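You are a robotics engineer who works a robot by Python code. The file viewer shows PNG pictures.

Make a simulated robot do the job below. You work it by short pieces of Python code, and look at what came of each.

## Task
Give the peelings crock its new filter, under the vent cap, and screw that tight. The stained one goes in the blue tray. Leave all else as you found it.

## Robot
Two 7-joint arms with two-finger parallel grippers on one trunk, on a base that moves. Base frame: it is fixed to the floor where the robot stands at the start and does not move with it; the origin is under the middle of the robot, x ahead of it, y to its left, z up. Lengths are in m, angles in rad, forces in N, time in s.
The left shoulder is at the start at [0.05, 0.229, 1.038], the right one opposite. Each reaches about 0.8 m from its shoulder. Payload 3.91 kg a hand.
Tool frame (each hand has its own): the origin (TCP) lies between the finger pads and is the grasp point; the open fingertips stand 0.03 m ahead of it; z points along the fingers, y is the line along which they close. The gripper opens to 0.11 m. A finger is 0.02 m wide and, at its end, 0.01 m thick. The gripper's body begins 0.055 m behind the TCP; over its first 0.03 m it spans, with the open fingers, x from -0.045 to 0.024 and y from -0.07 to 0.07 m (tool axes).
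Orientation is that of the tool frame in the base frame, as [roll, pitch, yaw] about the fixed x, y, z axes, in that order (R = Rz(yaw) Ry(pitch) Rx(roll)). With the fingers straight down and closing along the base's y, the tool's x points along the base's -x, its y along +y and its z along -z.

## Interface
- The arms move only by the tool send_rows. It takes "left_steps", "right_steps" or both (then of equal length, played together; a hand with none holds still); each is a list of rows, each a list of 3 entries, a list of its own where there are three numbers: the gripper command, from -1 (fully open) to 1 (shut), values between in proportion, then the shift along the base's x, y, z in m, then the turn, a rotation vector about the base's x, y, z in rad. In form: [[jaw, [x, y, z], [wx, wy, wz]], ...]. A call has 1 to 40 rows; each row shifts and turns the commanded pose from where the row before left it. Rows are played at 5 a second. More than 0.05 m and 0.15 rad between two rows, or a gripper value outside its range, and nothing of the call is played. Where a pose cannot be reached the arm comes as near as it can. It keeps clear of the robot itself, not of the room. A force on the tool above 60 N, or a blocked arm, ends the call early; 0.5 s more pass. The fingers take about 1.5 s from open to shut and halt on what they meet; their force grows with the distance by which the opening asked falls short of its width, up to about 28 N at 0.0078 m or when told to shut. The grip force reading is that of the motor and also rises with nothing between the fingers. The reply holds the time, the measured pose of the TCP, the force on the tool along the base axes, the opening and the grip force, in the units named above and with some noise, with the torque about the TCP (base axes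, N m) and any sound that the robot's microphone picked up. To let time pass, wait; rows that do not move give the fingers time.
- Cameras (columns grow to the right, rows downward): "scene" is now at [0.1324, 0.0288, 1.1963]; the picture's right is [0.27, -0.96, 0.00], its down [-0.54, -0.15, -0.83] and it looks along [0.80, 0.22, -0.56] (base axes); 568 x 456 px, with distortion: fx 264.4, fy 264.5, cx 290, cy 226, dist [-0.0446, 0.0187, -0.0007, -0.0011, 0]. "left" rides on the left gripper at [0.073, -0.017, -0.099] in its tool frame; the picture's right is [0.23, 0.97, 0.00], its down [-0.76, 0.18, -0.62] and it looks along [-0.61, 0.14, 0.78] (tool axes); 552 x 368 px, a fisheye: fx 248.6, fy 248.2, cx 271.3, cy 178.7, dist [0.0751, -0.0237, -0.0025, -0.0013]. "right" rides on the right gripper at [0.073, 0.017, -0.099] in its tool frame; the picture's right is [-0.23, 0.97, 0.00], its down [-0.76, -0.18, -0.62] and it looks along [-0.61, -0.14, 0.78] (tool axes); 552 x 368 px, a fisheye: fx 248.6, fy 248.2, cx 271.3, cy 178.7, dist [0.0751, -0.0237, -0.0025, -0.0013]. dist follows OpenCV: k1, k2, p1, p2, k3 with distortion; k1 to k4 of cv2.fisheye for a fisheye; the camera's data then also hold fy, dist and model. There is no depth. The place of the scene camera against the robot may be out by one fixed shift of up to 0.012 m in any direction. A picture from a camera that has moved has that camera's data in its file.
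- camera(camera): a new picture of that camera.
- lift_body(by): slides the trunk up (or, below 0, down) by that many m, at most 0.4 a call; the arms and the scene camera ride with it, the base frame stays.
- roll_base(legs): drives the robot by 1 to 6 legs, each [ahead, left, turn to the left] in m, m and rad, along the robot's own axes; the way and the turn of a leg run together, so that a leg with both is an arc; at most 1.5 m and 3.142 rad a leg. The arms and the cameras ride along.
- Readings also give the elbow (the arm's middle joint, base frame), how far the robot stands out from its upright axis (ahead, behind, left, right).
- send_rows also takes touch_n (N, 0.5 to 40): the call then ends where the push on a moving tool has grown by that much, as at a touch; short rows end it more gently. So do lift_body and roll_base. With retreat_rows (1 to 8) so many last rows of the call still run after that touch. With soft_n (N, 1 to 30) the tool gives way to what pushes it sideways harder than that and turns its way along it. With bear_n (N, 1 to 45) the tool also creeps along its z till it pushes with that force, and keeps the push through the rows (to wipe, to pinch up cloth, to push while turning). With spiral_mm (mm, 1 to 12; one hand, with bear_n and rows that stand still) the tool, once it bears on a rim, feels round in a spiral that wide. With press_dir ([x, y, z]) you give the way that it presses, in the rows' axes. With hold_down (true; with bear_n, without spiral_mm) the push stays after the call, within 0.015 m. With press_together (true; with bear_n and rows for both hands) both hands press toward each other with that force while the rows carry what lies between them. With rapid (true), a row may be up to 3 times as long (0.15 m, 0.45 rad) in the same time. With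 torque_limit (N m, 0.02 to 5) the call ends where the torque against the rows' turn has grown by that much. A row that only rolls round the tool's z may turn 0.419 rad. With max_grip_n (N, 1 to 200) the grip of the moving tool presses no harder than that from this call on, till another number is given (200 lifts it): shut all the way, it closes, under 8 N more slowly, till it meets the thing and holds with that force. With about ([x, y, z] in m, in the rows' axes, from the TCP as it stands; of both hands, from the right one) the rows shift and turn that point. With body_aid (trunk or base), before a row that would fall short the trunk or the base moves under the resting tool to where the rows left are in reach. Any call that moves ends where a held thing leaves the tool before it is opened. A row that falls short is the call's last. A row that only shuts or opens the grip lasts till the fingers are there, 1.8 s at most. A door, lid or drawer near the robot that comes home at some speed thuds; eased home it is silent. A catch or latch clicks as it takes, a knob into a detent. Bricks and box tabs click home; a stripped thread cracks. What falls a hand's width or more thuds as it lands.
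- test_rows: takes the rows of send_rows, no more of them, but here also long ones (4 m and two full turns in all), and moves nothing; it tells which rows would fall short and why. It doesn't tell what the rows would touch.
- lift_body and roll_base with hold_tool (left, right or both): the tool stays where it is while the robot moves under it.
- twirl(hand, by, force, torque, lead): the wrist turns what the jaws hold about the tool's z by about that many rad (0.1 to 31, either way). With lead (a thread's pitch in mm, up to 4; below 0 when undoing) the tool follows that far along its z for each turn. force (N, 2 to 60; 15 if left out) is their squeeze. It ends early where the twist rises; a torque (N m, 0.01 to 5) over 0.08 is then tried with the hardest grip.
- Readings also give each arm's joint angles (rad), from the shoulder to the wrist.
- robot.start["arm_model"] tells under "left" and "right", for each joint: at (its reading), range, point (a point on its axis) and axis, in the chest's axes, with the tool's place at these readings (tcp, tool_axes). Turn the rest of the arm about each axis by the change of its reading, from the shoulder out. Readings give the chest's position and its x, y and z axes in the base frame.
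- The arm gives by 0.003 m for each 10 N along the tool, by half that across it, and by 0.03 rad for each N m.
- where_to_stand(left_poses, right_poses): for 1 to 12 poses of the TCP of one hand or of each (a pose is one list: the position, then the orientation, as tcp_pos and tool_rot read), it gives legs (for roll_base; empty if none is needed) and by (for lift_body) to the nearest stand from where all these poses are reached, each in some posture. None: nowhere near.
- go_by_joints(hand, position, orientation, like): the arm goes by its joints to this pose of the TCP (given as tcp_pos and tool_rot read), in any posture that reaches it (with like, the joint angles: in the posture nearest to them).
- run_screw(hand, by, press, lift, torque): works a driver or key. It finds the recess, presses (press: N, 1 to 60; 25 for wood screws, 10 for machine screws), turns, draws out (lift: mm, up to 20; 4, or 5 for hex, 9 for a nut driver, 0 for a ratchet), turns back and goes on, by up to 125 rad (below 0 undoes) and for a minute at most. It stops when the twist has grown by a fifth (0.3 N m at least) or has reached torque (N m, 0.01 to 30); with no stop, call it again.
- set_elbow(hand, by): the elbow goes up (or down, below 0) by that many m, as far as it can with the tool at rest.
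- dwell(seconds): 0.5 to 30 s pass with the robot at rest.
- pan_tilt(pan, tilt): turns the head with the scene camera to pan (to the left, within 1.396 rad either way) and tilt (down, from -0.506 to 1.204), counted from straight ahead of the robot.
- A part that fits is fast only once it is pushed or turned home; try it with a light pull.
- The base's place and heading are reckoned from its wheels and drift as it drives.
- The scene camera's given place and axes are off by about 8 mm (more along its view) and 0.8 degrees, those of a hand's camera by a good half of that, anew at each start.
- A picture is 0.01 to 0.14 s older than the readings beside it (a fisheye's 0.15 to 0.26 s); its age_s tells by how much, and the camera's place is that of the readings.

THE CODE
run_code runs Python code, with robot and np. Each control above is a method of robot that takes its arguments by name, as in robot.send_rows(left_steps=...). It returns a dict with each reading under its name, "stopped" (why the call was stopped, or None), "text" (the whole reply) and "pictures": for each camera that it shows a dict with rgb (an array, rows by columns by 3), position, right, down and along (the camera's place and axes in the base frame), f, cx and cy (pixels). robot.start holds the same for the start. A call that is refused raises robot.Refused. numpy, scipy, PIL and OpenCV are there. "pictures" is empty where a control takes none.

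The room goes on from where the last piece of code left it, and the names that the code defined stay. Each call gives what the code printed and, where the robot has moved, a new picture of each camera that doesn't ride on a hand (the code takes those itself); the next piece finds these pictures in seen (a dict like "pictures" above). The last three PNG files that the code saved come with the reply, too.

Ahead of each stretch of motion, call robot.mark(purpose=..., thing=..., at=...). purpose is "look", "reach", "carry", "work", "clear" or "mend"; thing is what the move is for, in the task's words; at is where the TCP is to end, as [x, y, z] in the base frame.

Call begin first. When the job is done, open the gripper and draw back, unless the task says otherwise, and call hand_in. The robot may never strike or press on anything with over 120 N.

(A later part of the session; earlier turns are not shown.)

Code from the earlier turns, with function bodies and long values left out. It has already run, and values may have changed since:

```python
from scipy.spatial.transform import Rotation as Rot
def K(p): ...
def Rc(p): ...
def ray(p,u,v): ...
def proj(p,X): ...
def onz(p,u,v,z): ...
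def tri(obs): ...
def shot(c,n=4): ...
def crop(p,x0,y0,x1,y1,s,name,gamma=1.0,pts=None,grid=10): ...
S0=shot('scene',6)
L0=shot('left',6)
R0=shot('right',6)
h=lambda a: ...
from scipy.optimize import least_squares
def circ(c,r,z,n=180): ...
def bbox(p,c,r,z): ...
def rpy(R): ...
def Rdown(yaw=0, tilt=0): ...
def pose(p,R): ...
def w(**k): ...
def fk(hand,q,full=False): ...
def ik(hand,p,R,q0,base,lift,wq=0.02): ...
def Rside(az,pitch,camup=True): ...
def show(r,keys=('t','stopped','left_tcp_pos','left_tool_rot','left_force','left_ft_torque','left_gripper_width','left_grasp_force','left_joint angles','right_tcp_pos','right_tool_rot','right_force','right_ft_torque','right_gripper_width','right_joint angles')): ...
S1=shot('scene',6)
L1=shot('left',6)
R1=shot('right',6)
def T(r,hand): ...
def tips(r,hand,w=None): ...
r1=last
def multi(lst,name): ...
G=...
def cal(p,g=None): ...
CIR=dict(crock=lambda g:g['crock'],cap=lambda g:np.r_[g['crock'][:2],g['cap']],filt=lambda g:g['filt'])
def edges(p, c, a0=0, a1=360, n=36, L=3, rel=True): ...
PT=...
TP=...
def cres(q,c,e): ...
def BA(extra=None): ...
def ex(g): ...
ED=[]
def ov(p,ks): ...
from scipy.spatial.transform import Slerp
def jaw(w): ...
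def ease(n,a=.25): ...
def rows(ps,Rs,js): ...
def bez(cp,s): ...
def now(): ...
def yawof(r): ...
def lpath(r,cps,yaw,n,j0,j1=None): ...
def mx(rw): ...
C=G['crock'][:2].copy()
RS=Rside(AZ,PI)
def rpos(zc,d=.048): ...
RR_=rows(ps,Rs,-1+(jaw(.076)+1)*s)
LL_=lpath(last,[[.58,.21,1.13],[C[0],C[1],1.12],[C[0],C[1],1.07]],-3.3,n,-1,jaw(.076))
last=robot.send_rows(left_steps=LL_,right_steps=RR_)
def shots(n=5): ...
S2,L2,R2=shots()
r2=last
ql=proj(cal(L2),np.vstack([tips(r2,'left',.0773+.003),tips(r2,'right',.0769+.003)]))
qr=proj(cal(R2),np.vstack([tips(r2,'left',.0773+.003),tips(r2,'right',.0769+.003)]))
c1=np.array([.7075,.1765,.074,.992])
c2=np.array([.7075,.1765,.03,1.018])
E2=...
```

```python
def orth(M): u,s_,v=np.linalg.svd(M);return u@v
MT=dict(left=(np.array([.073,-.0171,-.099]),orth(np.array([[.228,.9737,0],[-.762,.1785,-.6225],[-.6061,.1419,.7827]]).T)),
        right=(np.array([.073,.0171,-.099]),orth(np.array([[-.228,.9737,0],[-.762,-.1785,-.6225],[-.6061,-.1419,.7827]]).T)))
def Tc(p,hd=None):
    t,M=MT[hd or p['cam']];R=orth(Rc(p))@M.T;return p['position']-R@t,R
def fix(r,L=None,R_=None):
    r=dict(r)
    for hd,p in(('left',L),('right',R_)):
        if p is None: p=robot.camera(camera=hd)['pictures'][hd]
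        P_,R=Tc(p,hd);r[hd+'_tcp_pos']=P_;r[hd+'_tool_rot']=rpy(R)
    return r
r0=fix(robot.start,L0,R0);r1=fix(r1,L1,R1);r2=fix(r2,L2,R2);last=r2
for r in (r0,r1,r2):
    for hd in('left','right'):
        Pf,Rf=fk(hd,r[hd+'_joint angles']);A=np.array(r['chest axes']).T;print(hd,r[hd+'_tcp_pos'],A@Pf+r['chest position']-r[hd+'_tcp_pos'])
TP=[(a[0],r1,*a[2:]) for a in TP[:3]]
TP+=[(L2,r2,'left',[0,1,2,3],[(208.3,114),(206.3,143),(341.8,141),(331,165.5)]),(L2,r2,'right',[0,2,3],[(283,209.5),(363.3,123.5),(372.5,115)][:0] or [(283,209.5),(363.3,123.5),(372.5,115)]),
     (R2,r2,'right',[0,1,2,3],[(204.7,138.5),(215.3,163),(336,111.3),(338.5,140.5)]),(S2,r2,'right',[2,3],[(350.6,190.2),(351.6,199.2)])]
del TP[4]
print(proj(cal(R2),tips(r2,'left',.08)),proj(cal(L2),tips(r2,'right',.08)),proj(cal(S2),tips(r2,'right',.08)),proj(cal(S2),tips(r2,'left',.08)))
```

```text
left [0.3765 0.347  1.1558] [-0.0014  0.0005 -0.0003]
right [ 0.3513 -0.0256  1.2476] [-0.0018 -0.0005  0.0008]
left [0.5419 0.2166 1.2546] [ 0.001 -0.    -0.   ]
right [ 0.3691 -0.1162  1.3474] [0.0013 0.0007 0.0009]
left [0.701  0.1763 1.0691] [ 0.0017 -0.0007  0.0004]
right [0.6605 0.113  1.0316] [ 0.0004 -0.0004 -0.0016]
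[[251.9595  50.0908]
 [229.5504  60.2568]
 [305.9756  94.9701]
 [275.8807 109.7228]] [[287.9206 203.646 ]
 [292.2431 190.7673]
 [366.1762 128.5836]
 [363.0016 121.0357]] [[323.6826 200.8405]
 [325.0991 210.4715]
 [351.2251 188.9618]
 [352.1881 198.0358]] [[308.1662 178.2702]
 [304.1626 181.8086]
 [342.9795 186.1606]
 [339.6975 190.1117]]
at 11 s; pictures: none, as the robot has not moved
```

```python
TP+=[(R2,r2,'left',[0,1],[(253.7,46.3),(232.3,55.7)]),(L2,r2,'right',[1],[(291.7,191.3)]),(S2,r2,'left',[0,1,3],[(307.5,177.8),(303.8,181.3),(339.3,190)])]
G['rim']=np.array([.074,.991])
CIR['rim']=lambda g:np.r_[g['crock'][:2],g['rim']]
c1=np.array([.7075,.1765,.074,.994])
ED=[e for e in ED if e[1]=='filt']
for p in (S0,S1,L1,R1):
    ED.append((p,'crock',edges(p,CIR['crock'](G),40,95,8)));ED.append((p,'crock',edges(p,CIR['crock'](G),-90,-35,8)));ED.append((p,'rim',edges(p,CIR['crock'](G),120,240,12)));ED.append((p,'cap',edges(p,CIR['cap'](G),-90,90,14,L=2)))
ED+=[(L2,'crock',np.vstack([edges(L2,c1,-30,35,12,L=5),edges(L2,c1,-85,-68,4,L=5)])),E2[1],(L2,'rim',edges(L2,c1-[0,0,0,.003],205,255,8,L=4)),
     (R2,'crock',E2[2][2][:20]),(R2,'rim',edges(R2,c1-[0,0,0,.004],150,200,10,L=4)),E2[3]]
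ED=[e for e in ED if len(e[2])>2]
G['crock'][:2]=[.707,.1763]
def ex2(g): return ex(g)+[(proj(cal(L2,g),np.r_[g['crock'][:2],g['cap'][1]+.001])[0]-[274,120.3])]
PT+=[(R2,'m3',(205.5,59.5))]
BA(ex2)
ED.append((R2,'filt',edges(R2,G['filt'],-90,90,14,L=4)))
BA(ex2)
crop(L2,160,0,400,230,4,'a.png',1,ov(L2,['crock','cap','rim']))
crop(R2,100,30,400,220,4,'b.png',1,ov(R2,['crock','cap','rim','filt']))
```

```text
[1.07, 0.54, 1.31, 0.36, 1.18, 0.55, 0.16, 0.75, 0.31, 0.25, 0.66, 0.52, 0.5, 0.21, 0.95, 0.23, 0.64, 0.24, 0.46, 0.86, 0.37, 0.91, 1.08, 0.17, 1.48, 1.96, 0.74, 0.21, 0.1, 0.24, 0.39, 0.39, 0.55, 0.76, 0.19, 0.34, 0.27, 0.49, 0.16, 0.39, 0.36, 0.19, 0.26, 0.28, 0.23, 0.32, 0.28, 0.37, 2.18, 0.35, 0.45, 1.06, 0.25, 0.5, 0.44, 0.22, 1.65, 2.16, 0.26, 0.42, 0.51, 0.43]
scene [ 0.0026  0.002  -0.0039  0.0039 -0.0062  0.0163] +- [0.0025 0.0021 0.0018 0.0012 0.0015 0.0009]
left [-0.0009 -0.0022  0.0055 -0.0011  0.0011 -0.0002] +- [0.0014 0.0013 0.0019 0.0003 0.0004 0.0007]
right [-0.0136 -0.002  -0.0074 -0.0003  0.0016 -0.0015] +- [0.0022 0.0011 0.0016 0.0003 0.0004 0.0006]
odo [-0.0017 -0.0006 -0.0033] +- [0.0009 0.0016 0.0026]
tip [0.0013 0.0286 0.0097] +- [0.0002 0.0004 0.0001]
crock [0.7064 0.176  0.0735 0.994 ] +- [0.0002 0.0002 0.0003 0.0004]
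cap [0.0294 1.0206] +- [0.0002 0.0004]
filt [0.5054 0.3486 0.0217 0.8742] +- [0.0007 0.0006 0.0004 0.0011]
m1 [0.4781 0.019 ] +- [0.0012 0.0009]
m2 [0.3922 0.5902] +- [0.0016 0.0023]
m3 [0.7847 0.6505] +- [0.0021 0.003 ]
zm [0.8498] +- [0.0016]
rim [0.0739 0.9922] +- [0.0003 0.0005]
[1.07, 0.53, 1.14, 0.34, 1.17, 0.65, 0.23, 0.84, 0.25, 0.26, 0.4, 0.58, 0.47, 0.37, 0.86, 0.24, 0.58, 0.16, 0.46, 0.89, 0.3, 0.91, 1.08, 0.15, 1.69, 1.96, 0.75, 0.2, 0.11, 0.28, 0.47, 0.41, 0.53, 0.74, 0.19, 0.33, 0.28, 0.46, 0.16, 0.39, 0.38, 0.19, 0.27, 0.28, 0.26, 0.32, 0.28, 0.41, 2.18, 0.35, 0.48, 1.03, 0.26, 0.51, 0.21, 0.46, 0.24, 1.67, 2.18, 0.22, 0.37, 0.47, 0.42]
scene [ 0.0032  0.0017 -0.0046  0.0041 -0.0058  0.0162] +- [0.0025 0.0021 0.0016 0.0012 0.0014 0.0009]
left [-0.0012 -0.0021  0.0054 -0.0012  0.0011 -0.0001] +- [0.0013 0.0013 0.0019 0.0003 0.0004 0.0007]
right [-0.0118 -0.0026 -0.0059 -0.0002  0.0019 -0.0014] +- [0.0017 0.001  0.0012 0.0003 0.0004 0.0006]
odo [-0.0016 -0.0011 -0.0026] +- [0.0009 0.0016 0.0026]
tip [0.0013 0.0286 0.0097] +- [0.0002 0.0004 0.0001]
crock [0.7064 0.176  0.0735 0.9942] +- [0.0002 0.0002 0.0003 0.0004]
cap [0.0294 1.0207] +- [0.0002 0.0004]
filt [0.5055 0.3486 0.0218 0.8736] +- [0.0006 0.0005 0.0003 0.0008]
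m1 [0.4781 0.0189] +- [0.0012 0.0009]
m2 [0.3919 0.59  ] +- [0.0016 0.0022]
m3 [0.7852 0.6512] +- [0.0021 0.0029]
zm [0.8497] +- [0.0016]
rim [0.0738 0.9922] +- [0.0003 0.0005]
at 11 s; pictures: a.png, b.png
```

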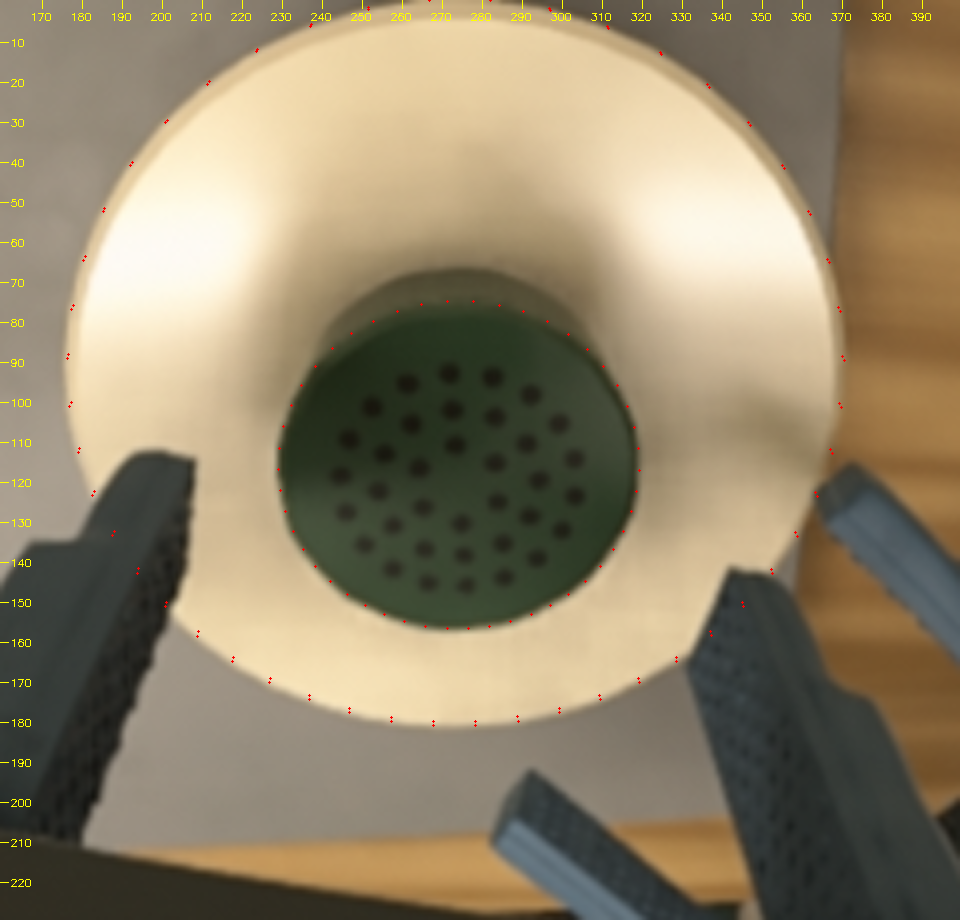

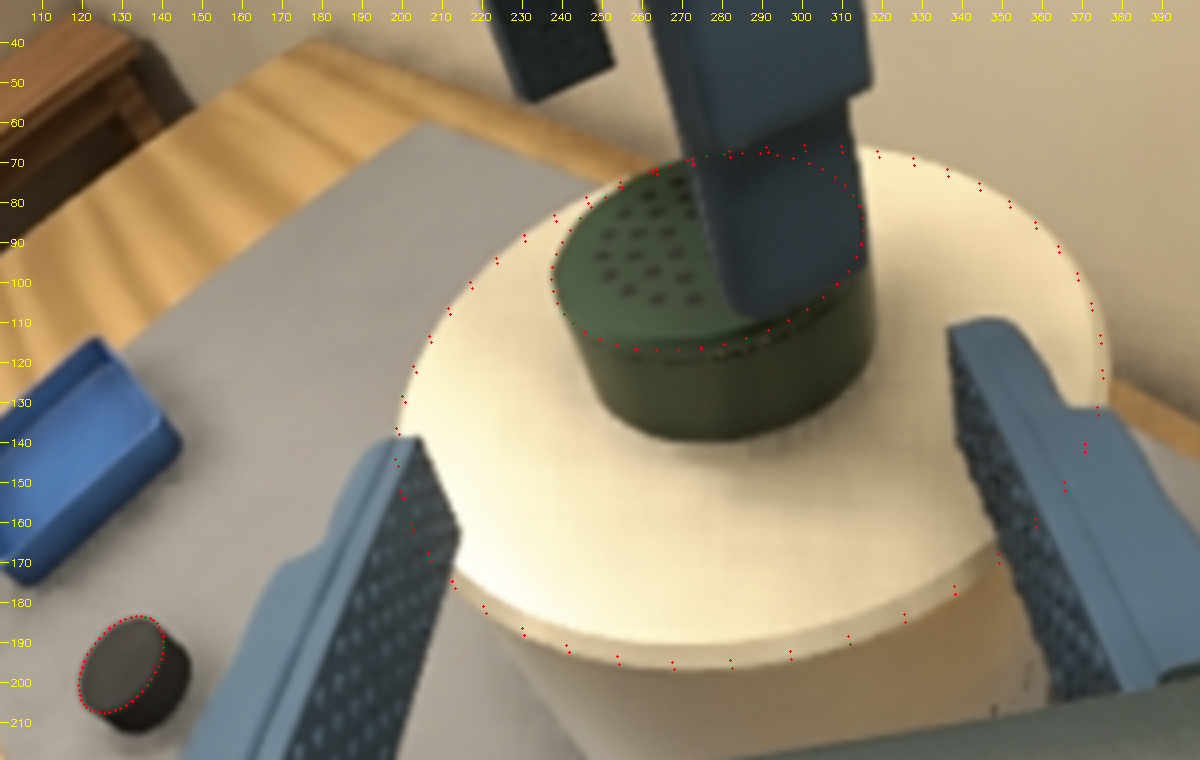

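```python
C=G['crock'][:2].copy()
def rpath(r,cps,R1_,n,j):
    p,R=T(r,'right');s=ease(n);Rs=Slerp([0,1],Rot.from_matrix([R,R1_]))(np.clip(s,0,1)).as_matrix()
    return rows(bez([p]+list(cps),s),Rs,j)
n=7
LL_=lpath(last,[[C[0],C[1],1.066],[C[0],C[1],1.06],[C[0],C[1],1.0315]],-3.3,n,jaw(.076),jaw(.068))
RR_=rpath(last,[rpos(1.008,.047),rpos(.9985,.047)],RS,n,jaw(.076))
print(robot.test_rows(left_steps=LL_+[[jaw(.058),[0,0,0],[0,0,.28]]]*20,right_steps=RR_+[[jaw(.076),[0,0,0],[0,0,0]]]*20)['text'])
```

```text
every row is in reach
at 11 s; pictures: scene
```

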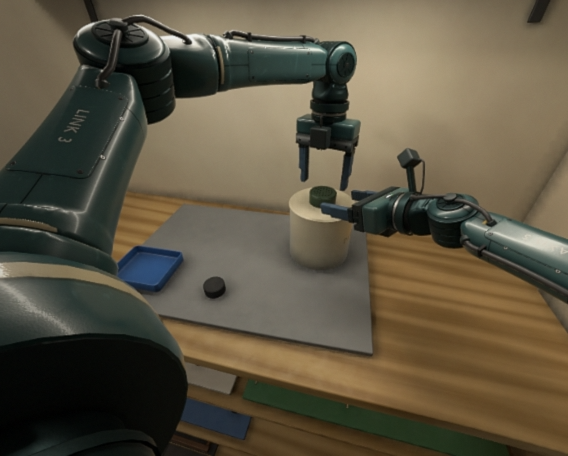

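```python
KEYS=['t','stopped']+[h_+k for h_ in('left','right') for k in('_tcp_pos','_tool_rot','_force','_ft_torque','_gripper_width','_grasp_force','_joint angles')]
def show(r):
    print('\n'.join(l for l in r['text'].split('\n') if not l.startswith(('chest','head','stands','robot x','trunk','left_elbow','right_elbow','right joints allow'))))
Z=[0,0,0]
robot.mark(purpose='reach',thing='vent cap and shoulder of the peelings crock',at=[float(C[0]),float(C[1]),1.0315])
r=robot.send_rows(left_steps=LL_,right_steps=RR_);show(r)
if not r['stopped'] and np.linalg.norm(r['left_force'])<5:
    robot.mark(purpose='work',thing='hold the peelings crock down',at=[float(a) for a in rpos(.995,.047)])
    r=robot.send_rows(right_steps=[[jaw(.076),Z,Z]]*4,bear_n=22,press_dir=[0,0,-1],hold_down=True);show(r)
S3,L3,R3=shots();last=r3=fix(r,L3,R3);print(T(last,'left')[0],T(last,'right')[0])
crop(L3,100,0,450,260,3,'a.png',.9,ov(L3,['crock','cap']),grid=20)
crop(R3,100,0,450,260,3,'b.png',.9,ov(R3,['crock','cap']),grid=20)
```

```text
t: 13.2
left_tcp_pos: [0.7071, 0.1767, 1.0305]
left_tool_rot: [3.14, -0.005, -0.157]
left_force: [-0.4, 0.2, -0.6]
left_ft_torque: [0.0, 0.02, 0.01]
left_gripper_width: 0.0685
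left_grasp_force: 0.1
left_joint angles: [-1.028, 2.335, 0.906, 1.234, 1.998, -1.463, -2.606]
right_tcp_pos: [0.6655, 0.1137, 1.0157]
right_tool_rot: [3.141, -1.27, 0.997]
right_force: [-0.7, -0.4, 0.4]
right_ft_torque: [0.03, 0.02, -0.02]
right_gripper_width: 0.0769
right_grasp_force: 0.1
right_joint angles: [1.531, -0.276, -1.791, 0.805, -0.281, 0.347, -1.251]
left joints allow a turn about the tool's z of: [0.349, -5.76]
t: 14.1
left_tcp_pos: [0.7051, 0.1771, 1.0319]
left_tool_rot: [-3.14, -0.006, -0.158]
left_force: [0.3, -0.4, 0.7]
left_mean force: [0.24, 0.24, -0.16]
left_ft_torque: [0.04, 0.04, 0.0]
left_gripper_width: 0.0685
left_grasp_force: 0.2
left_joint angles: [-1.03, 2.335, 0.906, 1.234, 1.997, -1.463, -2.606]
right_tcp_pos: [0.6647, 0.1123, 1.0106]
right_tool_rot: [3.14, -1.296, 0.993]
right_force: [0.0, 0.8, 21.0]
right_mean force: [-0.05, 0.22, 11.36]
right_still pressing with: 22
right_ft_torque: [0.51, -0.24, -0.01]
right_gripper_width: 0.0769
right_grasp_force: 0.1
right_joint angles: [1.494, -0.272, -1.758, 0.796, -0.286, 0.344, -1.293]
[0.7046 0.1756 1.0326] [0.6656 0.1137 1.013 ]
at 14 s; pictures: scene, a.png, b.png
```

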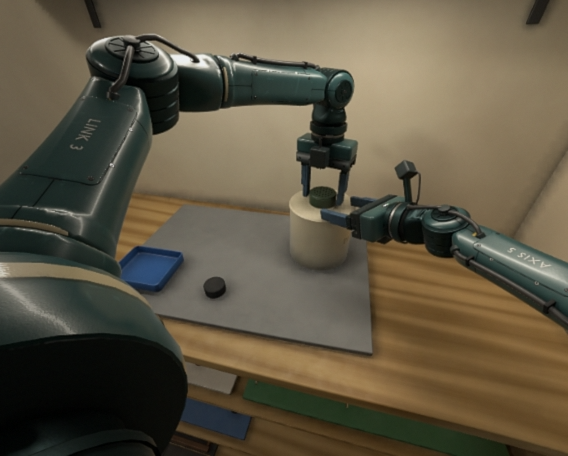

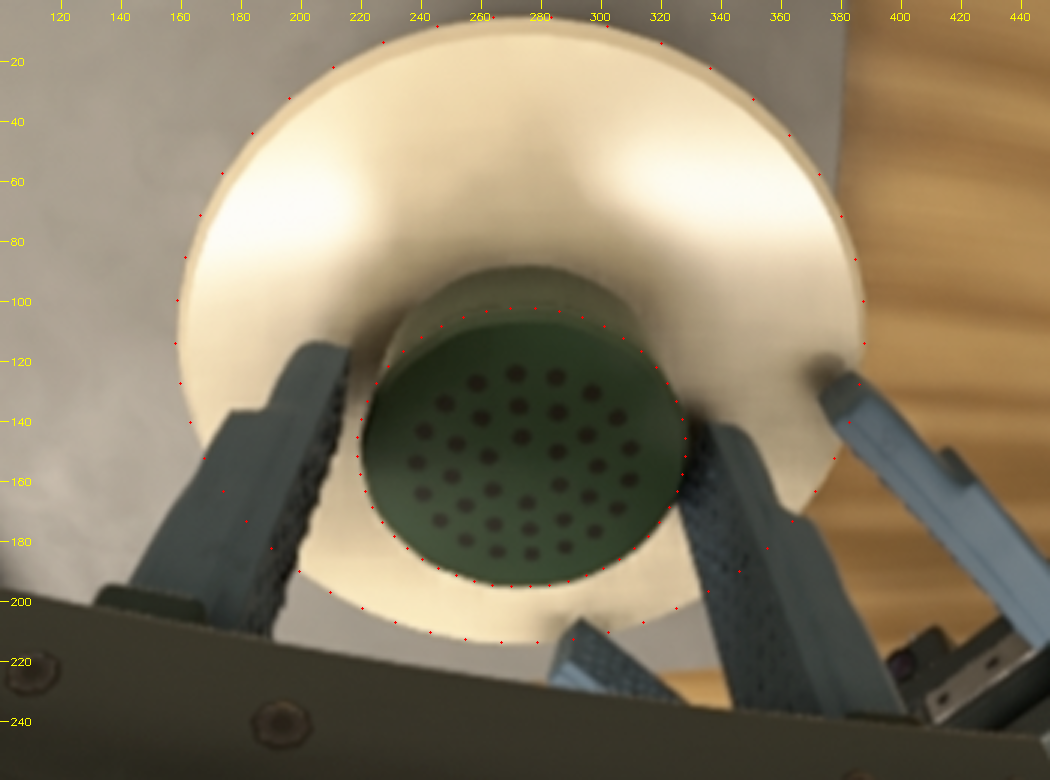

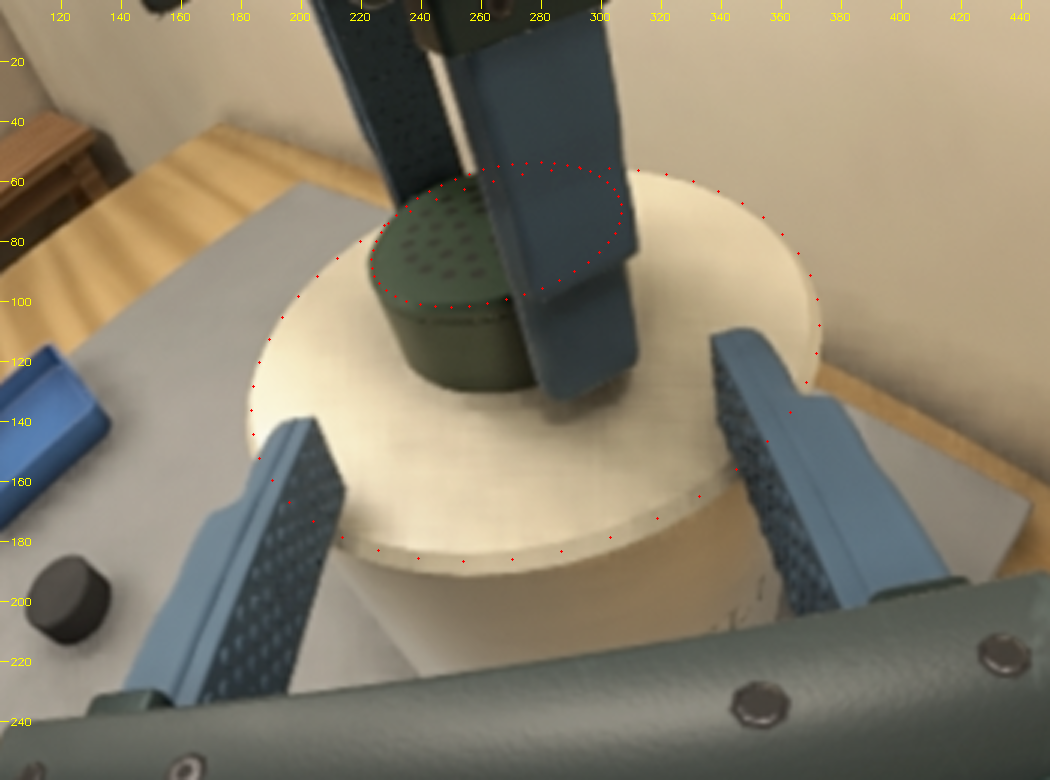

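```python
def fitc(p,e,c0,free=(0,1)):
    q=cal(p);c=np.array(c0,float);free=list(free)
    def f(x): c[free]=x;return cres(q,c,e)
    s=least_squares(f,c[free],x_scale=.001,loss='soft_l1',f_scale=.4);c[free]=s.x;return c,np.round(np.std(s.fun),2)
for p in (L2,L3):
    P_,R=Tc(p);e=edges(p,CIR['cap'](G),-65,95,30);e2=np.vstack([edges(p,G['crock'],5,35,10),edges(p,G['crock'],70,100,10),edges(p,G['crock'],-110,-90,6)])
    for k,ee in(('cap',e),('crock',e2)):
        for fr in((0,1),(0,1,3)):
            c,sd=fitc(p,ee,CIR[k](G),fr);print(k,fr,c,sd,'tool',R.T@(c[[0,1,3]]-P_))
multi([(S3,285,160,365,235,10,.8,np.vstack([proj(cal(S3),tips(r3,'left',.0712))]))],'a.png')
P_,R=T(r3,'left')
X=np.array([P_+R@np.array([sx*.0097,sy*(.0356+o),z]) for sx in(-1,1) for sy in(-1,1) for o in (0,) for z in np.arange(-.03,.029,.0058)])
crop(R3,200,20,340,150,7,'b.png',.8,proj(cal(R3),X))
```

```text
cap (0, 1) [0.7062 0.1761 0.0294 1.0207] 0.15 tool [ 0.0053 -0.0007  0.0484]
cap (0, 1, 3) [0.7066 0.1761 0.0294 1.0212] 0.14 tool [ 0.0056 -0.0008  0.0479]
crock (0, 1) [0.7061 0.1766 0.0735 0.9942] 0.43 tool [ 0.0051 -0.0012  0.0749]
crock (0, 1, 3) [0.7055 0.1766 0.0735 0.9935] 0.37 tool [ 0.0046 -0.0012  0.0756]
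cap (0, 1) [0.7063 0.1757 0.0294 1.0207] 0.38 tool [ 0.0016 -0.0003  0.0119]
cap (0, 1, 3) [0.7046 0.1754 0.0294 1.0189] 0.26 tool [-0.      0.0002  0.0137]
crock (0, 1) [0.7063 0.1756 0.0735 0.9942] 0.76 tool [ 0.0015 -0.0001  0.0384]
crock (0, 1, 3) [0.7057 0.1757 0.0735 0.9937] 0.73 tool [ 0.0009 -0.0001  0.0389]
at 14 s; pictures: a.png, b.png
```

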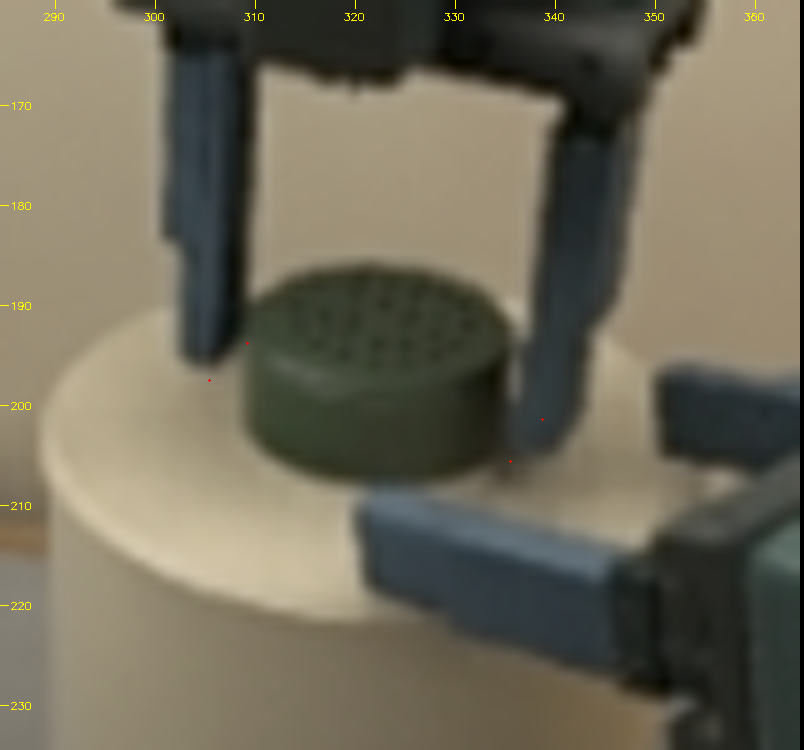

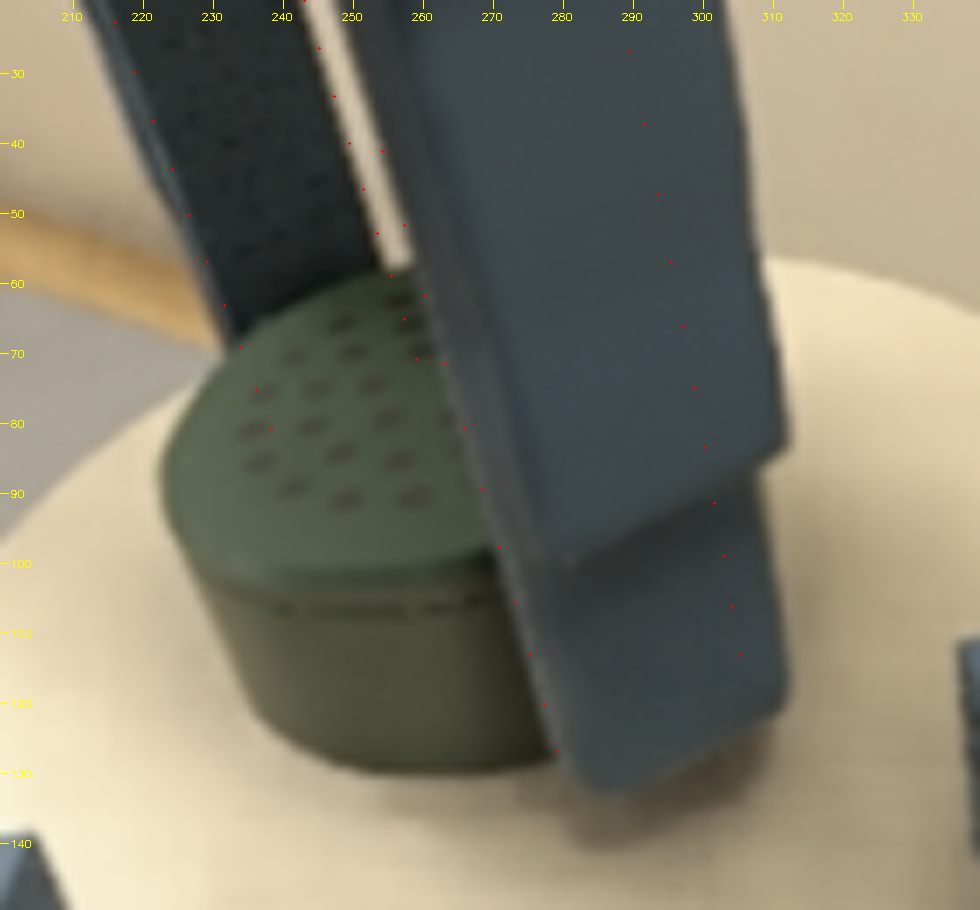

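```python
robot.mark(purpose='work',thing='unscrew the vent cap',at=[float(C[0]),float(C[1]),1.035])
r=robot.send_rows(left_steps=[[jaw(.062),[.0008,0,0],Z],[1,Z,Z]]);show(r)
PITCH=.003
def turn(angs,j=1,pitch=None): return [[j,[0,0,float(a*(pitch or PITCH)/2/np.pi)],[0,0,float(a)]] for a in angs]
if np.linalg.norm(r['left_force'])<10:
    r=robot.send_rows(left_steps=turn([.05,.09,.13]+[.145]*6));show(r)
S4,L4,R4=shots();last=r4=fix(r,L4,R4)
multi([(S3,280,160,370,275,6,.8),(S4,280,160,370,275,6,.8)],'a.png')
crop(R4,100,0,450,260,3,'b.png',.9,ov(R4,['crock','cap']),grid=20)
```

```text
t: 15.4
left_tcp_pos: [0.7054, 0.177, 1.0319]
left_tool_rot: [3.142, -0.006, -0.159]
left_force: [-1.5, -2.2, -0.3]
left_ft_torque: [0.03, 0.05, -0.03]
left_gripper_width: 0.058
left_grasp_force: 28.0
left_joint angles: [-1.03, 2.335, 0.908, 1.23, 2.0, -1.463, -2.609]
right_tcp_pos: [0.6646, 0.1118, 1.0105]
right_tool_rot: [3.14, -1.297, 0.994]
right_force: [-0.1, 0.2, 20.2]
right_still pressing with: 22
right_ft_torque: [0.48, -0.23, 0.02]
right_gripper_width: 0.0769
right_grasp_force: 0.0
right_joint angles: [1.491, -0.272, -1.754, 0.796, -0.288, 0.342, -1.299]
left joints allow a turn about the tool's z of: [0.349, -5.76]
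t: 17.6
left_tcp_pos: [0.7056, 0.1766, 1.0324]
left_tool_rot: [-3.141, -0.006, 0.984]
left_force: [-0.3, -1.2, 0.9]
left_ft_torque: [0.02, 0.03, -0.04]
left_gripper_width: 0.058
left_grasp_force: 28.3
left_joint angles: [-0.972, 2.379, 0.784, 1.223, 2.086, -1.419, -1.496]
right_tcp_pos: [0.6648, 0.1119, 1.0105]
right_tool_rot: [3.14, -1.299, 0.994]
right_force: [0.0, -0.1, 22.5]
right_still pressing with: 22
right_ft_torque: [0.54, -0.22, 0.01]
right_gripper_width: 0.0769
right_grasp_force: 0.1
right_joint angles: [1.491, -0.272, -1.752, 0.796, -0.288, 0.34, -1.3]
left joints allow a turn about the tool's z of: [1.571, -4.538]
at 18 s; pictures: scene, a.png, b.png
```

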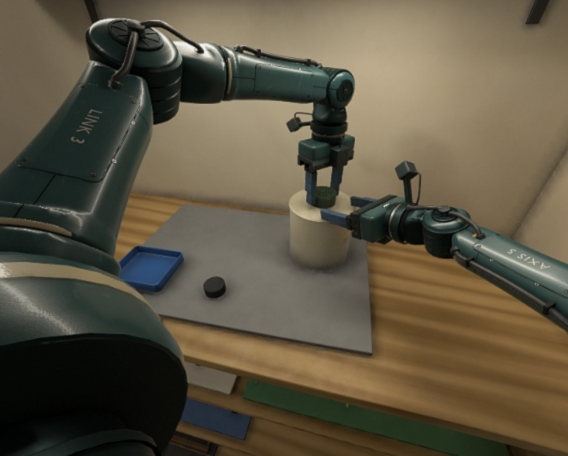

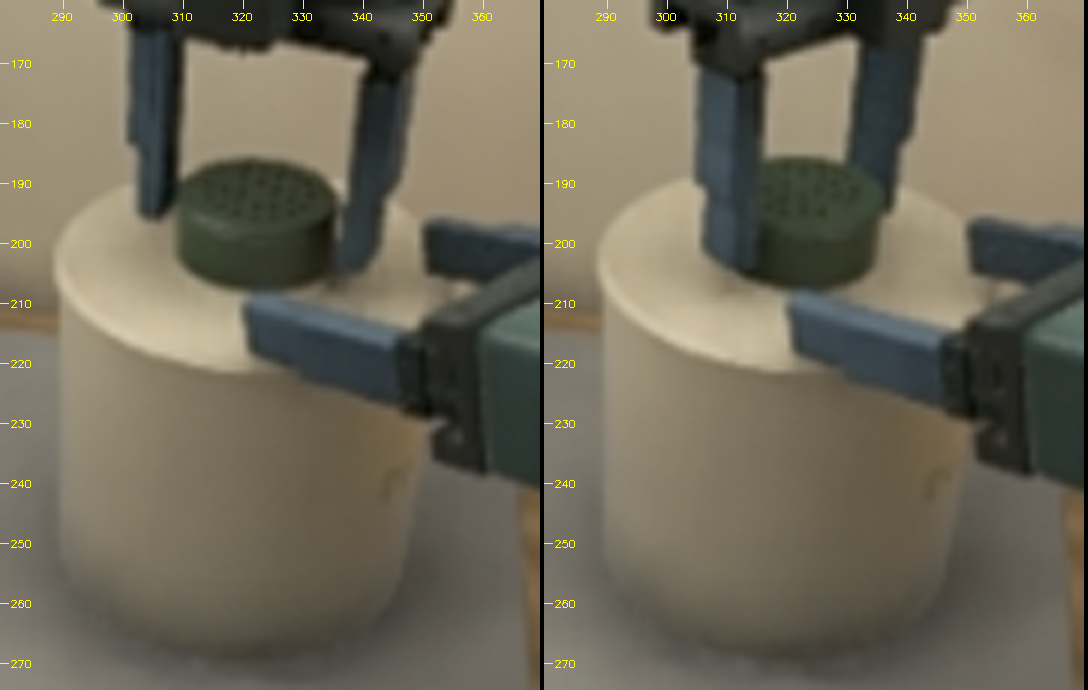

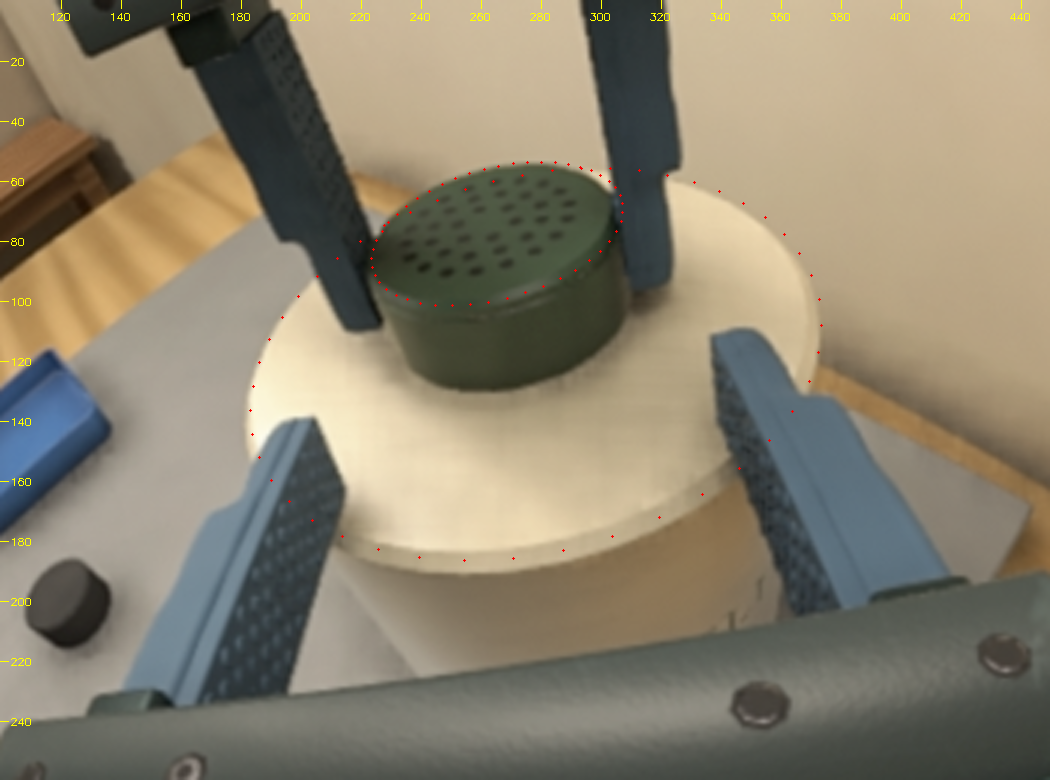

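```python
r=robot.send_rows(left_steps=turn([.14,.24]+[.29]*12+[.26,.14]));show(r)
S5,L5,R5=shots();last=r5=fix(r,L5,R5);print(T(last,'left')[0],yawof(last))
multi([(L3,200,70,350,210,3,.7),(L4,200,70,350,210,3,.7),(L5,200,70,350,210,3,.7)],'a.png')
crop(R5,100,0,450,260,3,'b.png',.9,ov(R5,['crock','cap']),grid=20)
```

```text
t: 21.1
left_tcp_pos: [0.7043, 0.1767, 1.0346]
left_tool_rot: [-3.14, -0.004, -1.037]
left_force: [3.6, -0.7, -0.4]
left_ft_torque: [0.02, 0.06, -0.05]
left_gripper_width: 0.058
left_grasp_force: 27.9
left_joint angles: [-0.862, 2.477, 0.527, 1.227, 2.288, -1.309, 2.688]
right_tcp_pos: [0.6648, 0.1125, 1.0105]
right_tool_rot: [3.14, -1.299, 0.994]
right_force: [-0.3, 0.0, 22.0]
right_still pressing with: 22
right_ft_torque: [0.54, -0.26, 0.03]
right_gripper_width: 0.0769
right_grasp_force: 0.1
right_joint angles: [1.489, -0.272, -1.751, 0.796, -0.288, 0.34, -1.302]
left joints allow a turn about the tool's z of: [5.76, -0.349]
[0.7047 0.1763 1.035 ] 2.1041112003584233
at 21 s; pictures: scene, a.png, b.png
```

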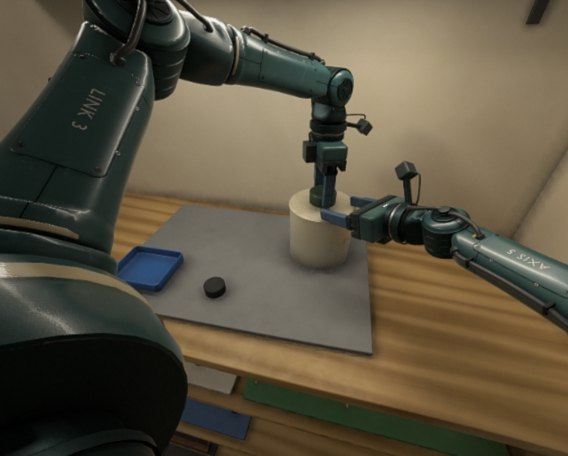

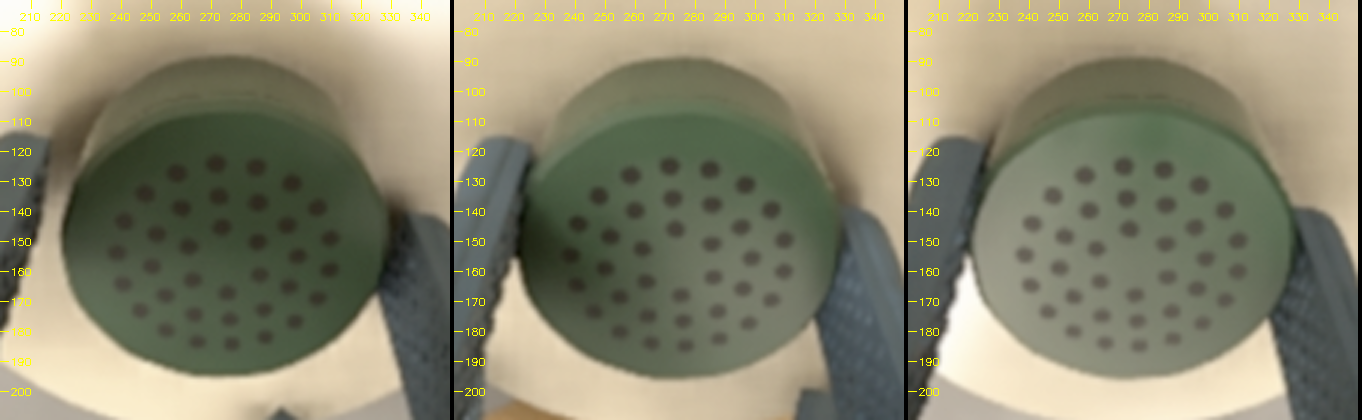

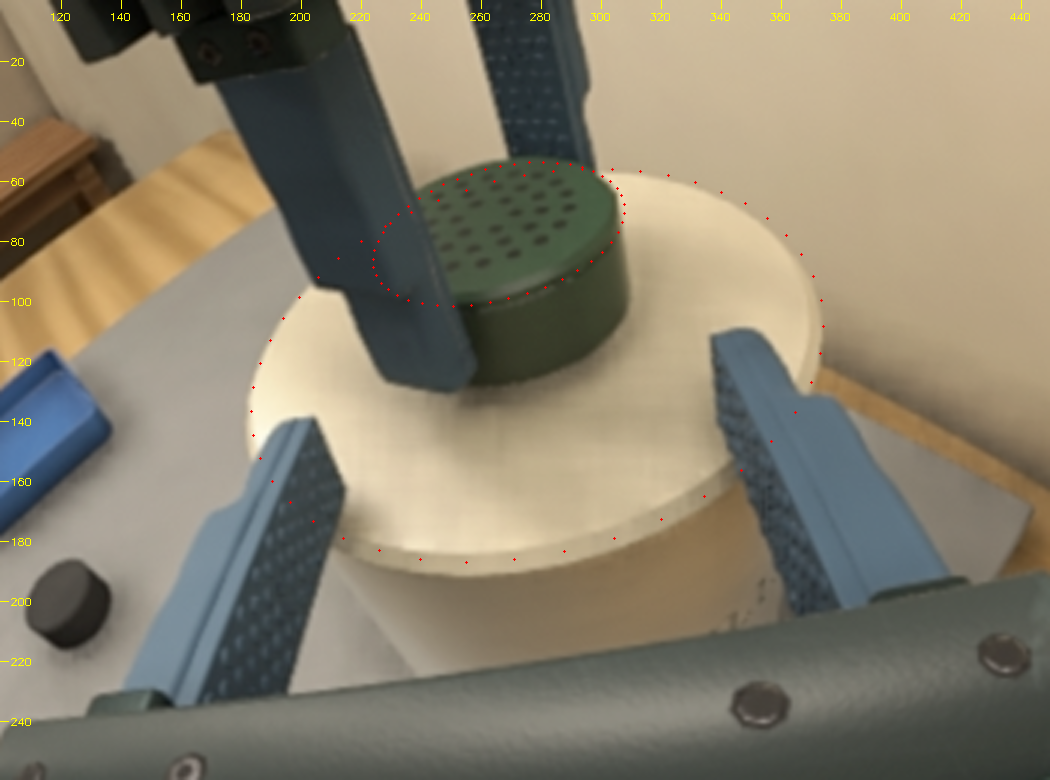

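```python
r=robot.send_rows(left_steps=[[1,[.0004,0,.0003],[0,0,.13]],[1,[0,0,.0004],[0,0,.10]]]+[[1,[0,0,.0008],Z]]*4,touch_n=5);show(r)
last=fix(r);print(T(last,'left')[0],yawof(last))
```

```text
t: 22.7
left_tcp_pos: [0.7044, 0.1767, 1.0347]
left_tool_rot: [-3.14, -0.003, -0.806]
left_force: [-1.4, -1.3, -2.2]
left_ft_torque: [0.0, 0.06, 0.0]
left_gripper_width: 0.058
left_grasp_force: 27.7
left_joint angles: [-0.852, 2.494, 0.49, 1.225, 2.321, -1.295, 2.902]
right_tcp_pos: [0.6647, 0.1124, 1.0105]
right_tool_rot: [3.14, -1.299, 0.994]
right_force: [0.1, 0.0, 20.9]
right_still pressing with: 22
right_ft_torque: [0.58, -0.24, -0.01]
right_gripper_width: 0.0769
right_grasp_force: 0.0
right_joint angles: [1.489, -0.272, -1.751, 0.796, -0.288, 0.34, -1.302]
left joints allow a turn about the tool's z of: [5.934, -0.175]
stopped in row 5 (left hand): the force on the tool changed by as much as was asked; the commanded pose now lies on the row's line, as far along as the tool got
[0.7046 0.1761 1.0349] 2.3331960801976326
at 23 s; pictures: scene
```

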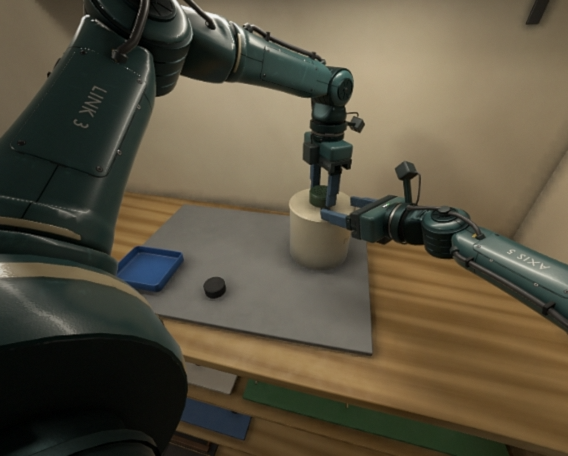

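```python
def spin(angs,j): return [[j,Z,[0,0,float(a)]] for a in angs]
r=robot.send_rows(left_steps=[[jaw(.067),Z,Z]]+spin([-.16,-.3]+[-.365]*9+[-.3,-.155],jaw(.067))+[[1,Z,Z]]);show(r)
if not r['stopped'] and np.linalg.norm(r['left_force'])<10:
    rw=turn([.14,.24]+[.29]*5+[.24,.14]);rw[0][1][2]+=.0006;rw[-1][1][2]+=.0006
    r=robot.send_rows(left_steps=rw);show(r)
S6,L6,R6=shots();last=r6=fix(r,L6,R6);print(T(last,'left')[0],yawof(last))
multi([(L5,200,70,350,210,4,.7),(L6,200,70,350,210,4,.7)],'a.png')
crop(R6,100,0,450,260,3,'b.png',.9,ov(R6,['crock','cap']),grid=20)
```

```text
t: 27.1
left_tcp_pos: [0.7051, 0.1763, 1.0353]
left_tool_rot: [3.14, -0.006, 1.274]
left_force: [3.3, 0.3, 0.3]
left_ft_torque: [0.04, 0.08, 0.0]
left_gripper_width: 0.0576
left_grasp_force: 28.0
left_joint angles: [-1.042, 2.334, 0.934, 1.222, 1.984, -1.485, -1.176]
right_tcp_pos: [0.6647, 0.1124, 1.0105]
right_tool_rot: [3.14, -1.299, 0.994]
right_force: [-0.8, -0.2, 22.0]
right_still pressing with: 22
right_ft_torque: [0.54, -0.22, 0.02]
right_gripper_width: 0.0769
right_grasp_force: 0.2
right_joint angles: [1.487, -0.272, -1.751, 0.796, -0.288, 0.34, -1.302]
left joints allow a turn about the tool's z of: [1.745, -4.363]
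t: 29.3
left_tcp_pos: [0.705, 0.175, 1.036]
left_tool_rot: [3.141, -0.003, -2.798]
left_force: [-2.8, 1.0, -3.3]
left_ft_torque: [-0.04, 0.06, -0.06]
left_gripper_width: 0.0576
left_grasp_force: 27.9
left_joint angles: [-0.92, 2.421, 0.668, 1.22, 2.178, -1.377, 0.972]
right_tcp_pos: [0.6647, 0.1125, 1.0105]
right_tool_rot: [-3.142, -1.301, 0.99]
right_force: [-0.3, -0.6, 22.1]
right_still pressing with: 22
right_ft_torque: [0.56, -0.19, -0.02]
right_gripper_width: 0.0769
right_grasp_force: 0.0
right_joint angles: [1.487, -0.272, -1.751, 0.796, -0.288, 0.34, -1.302]
left joints allow a turn about the tool's z of: [4.014, -2.094]
[0.7035 0.1766 1.0366] 0.3436808938476897
at 29 s; pictures: scene, a.png, b.png
```

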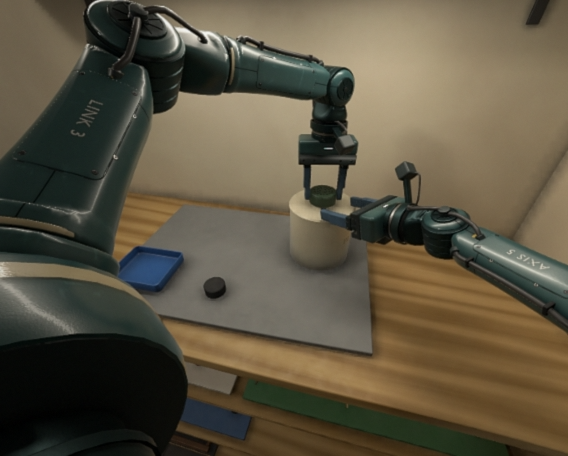

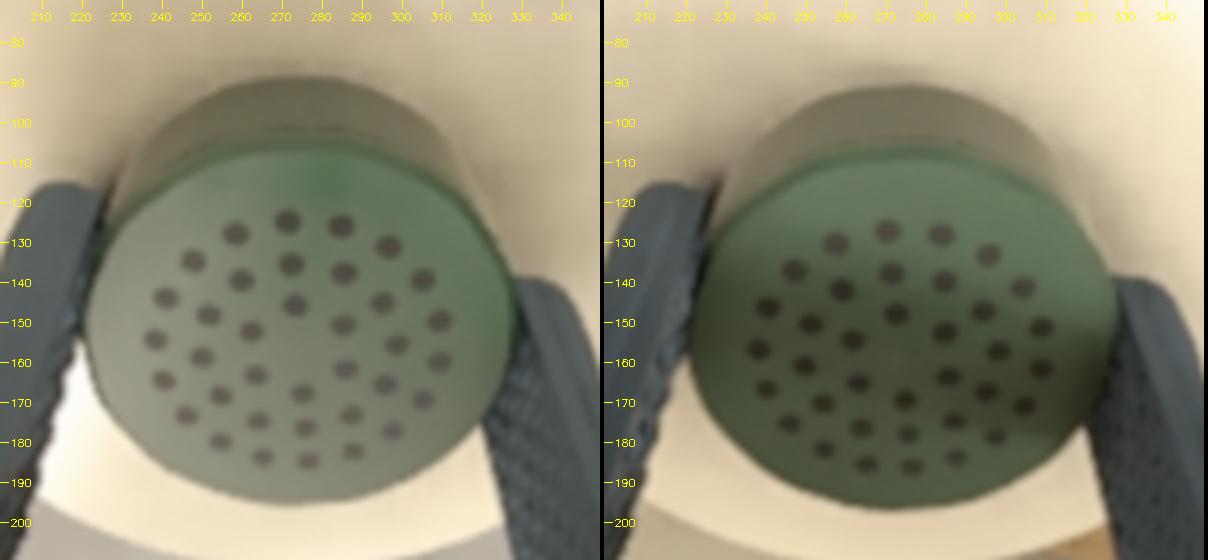

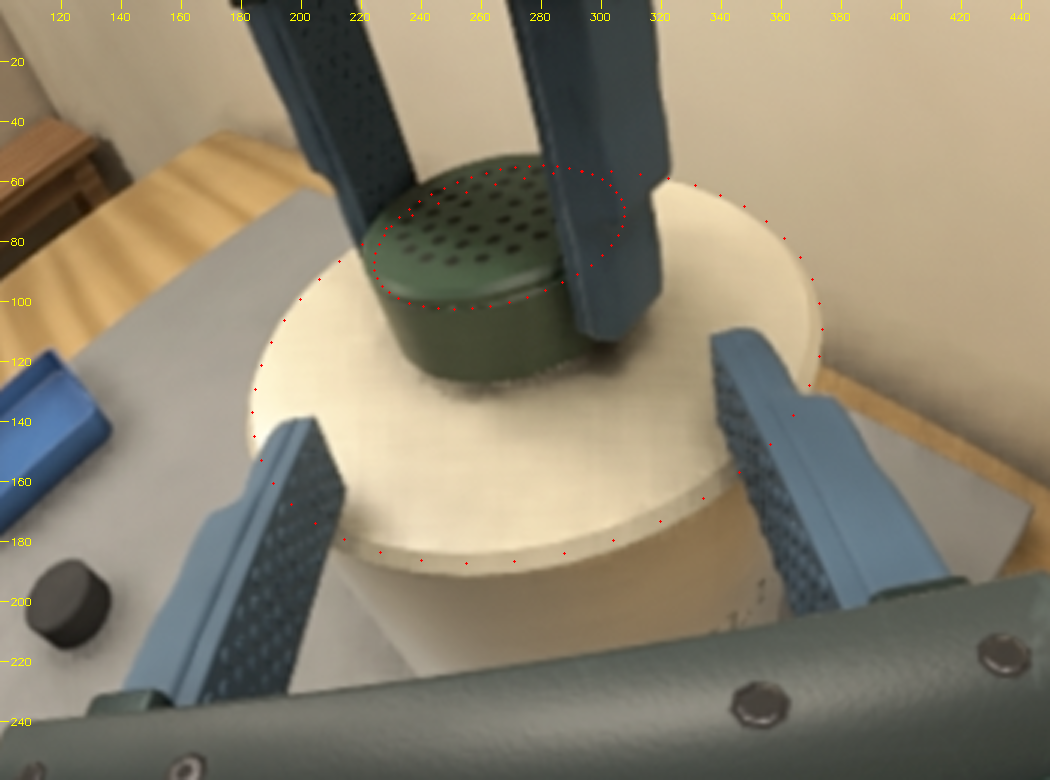

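```python
r=robot.send_rows(left_steps=turn([.14,.24]+[.29]*4+[.24,.14]));show(r)
S7,L7,R7=shots();last=r7=fix(r,L7,R7);print(T(last,'left')[0],yawof(last))
multi([(R6,200,30,340,150,4,.7),(R7,200,30,340,150,4,.7)],'a.png')
```

```text
t: 31.2
left_tcp_pos: [0.7058, 0.1744, 1.0374]
left_tool_rot: [-3.14, -0.005, -0.879]
left_force: [1.9, -1.0, -3.1]
left_ft_torque: [0.01, 0.06, -0.05]
left_gripper_width: 0.0576
left_grasp_force: 27.9
left_joint angles: [-0.859, 2.484, 0.52, 1.222, 2.299, -1.309, 2.841]
right_tcp_pos: [0.6649, 0.1123, 1.0105]
right_tool_rot: [-3.142, -1.3, 0.992]
right_force: [0.4, -0.9, 22.7]
right_still pressing with: 22
right_ft_torque: [0.51, -0.24, 0.04]
right_gripper_width: 0.0769
right_grasp_force: 0.1
right_joint angles: [1.489, -0.272, -1.751, 0.798, -0.288, 0.34, -1.302]
left joints allow a turn about the tool's z of: [5.934, -0.175]
[0.7045 0.1752 1.0382] 2.2630748284520275
at 31 s; pictures: scene, a.png
```

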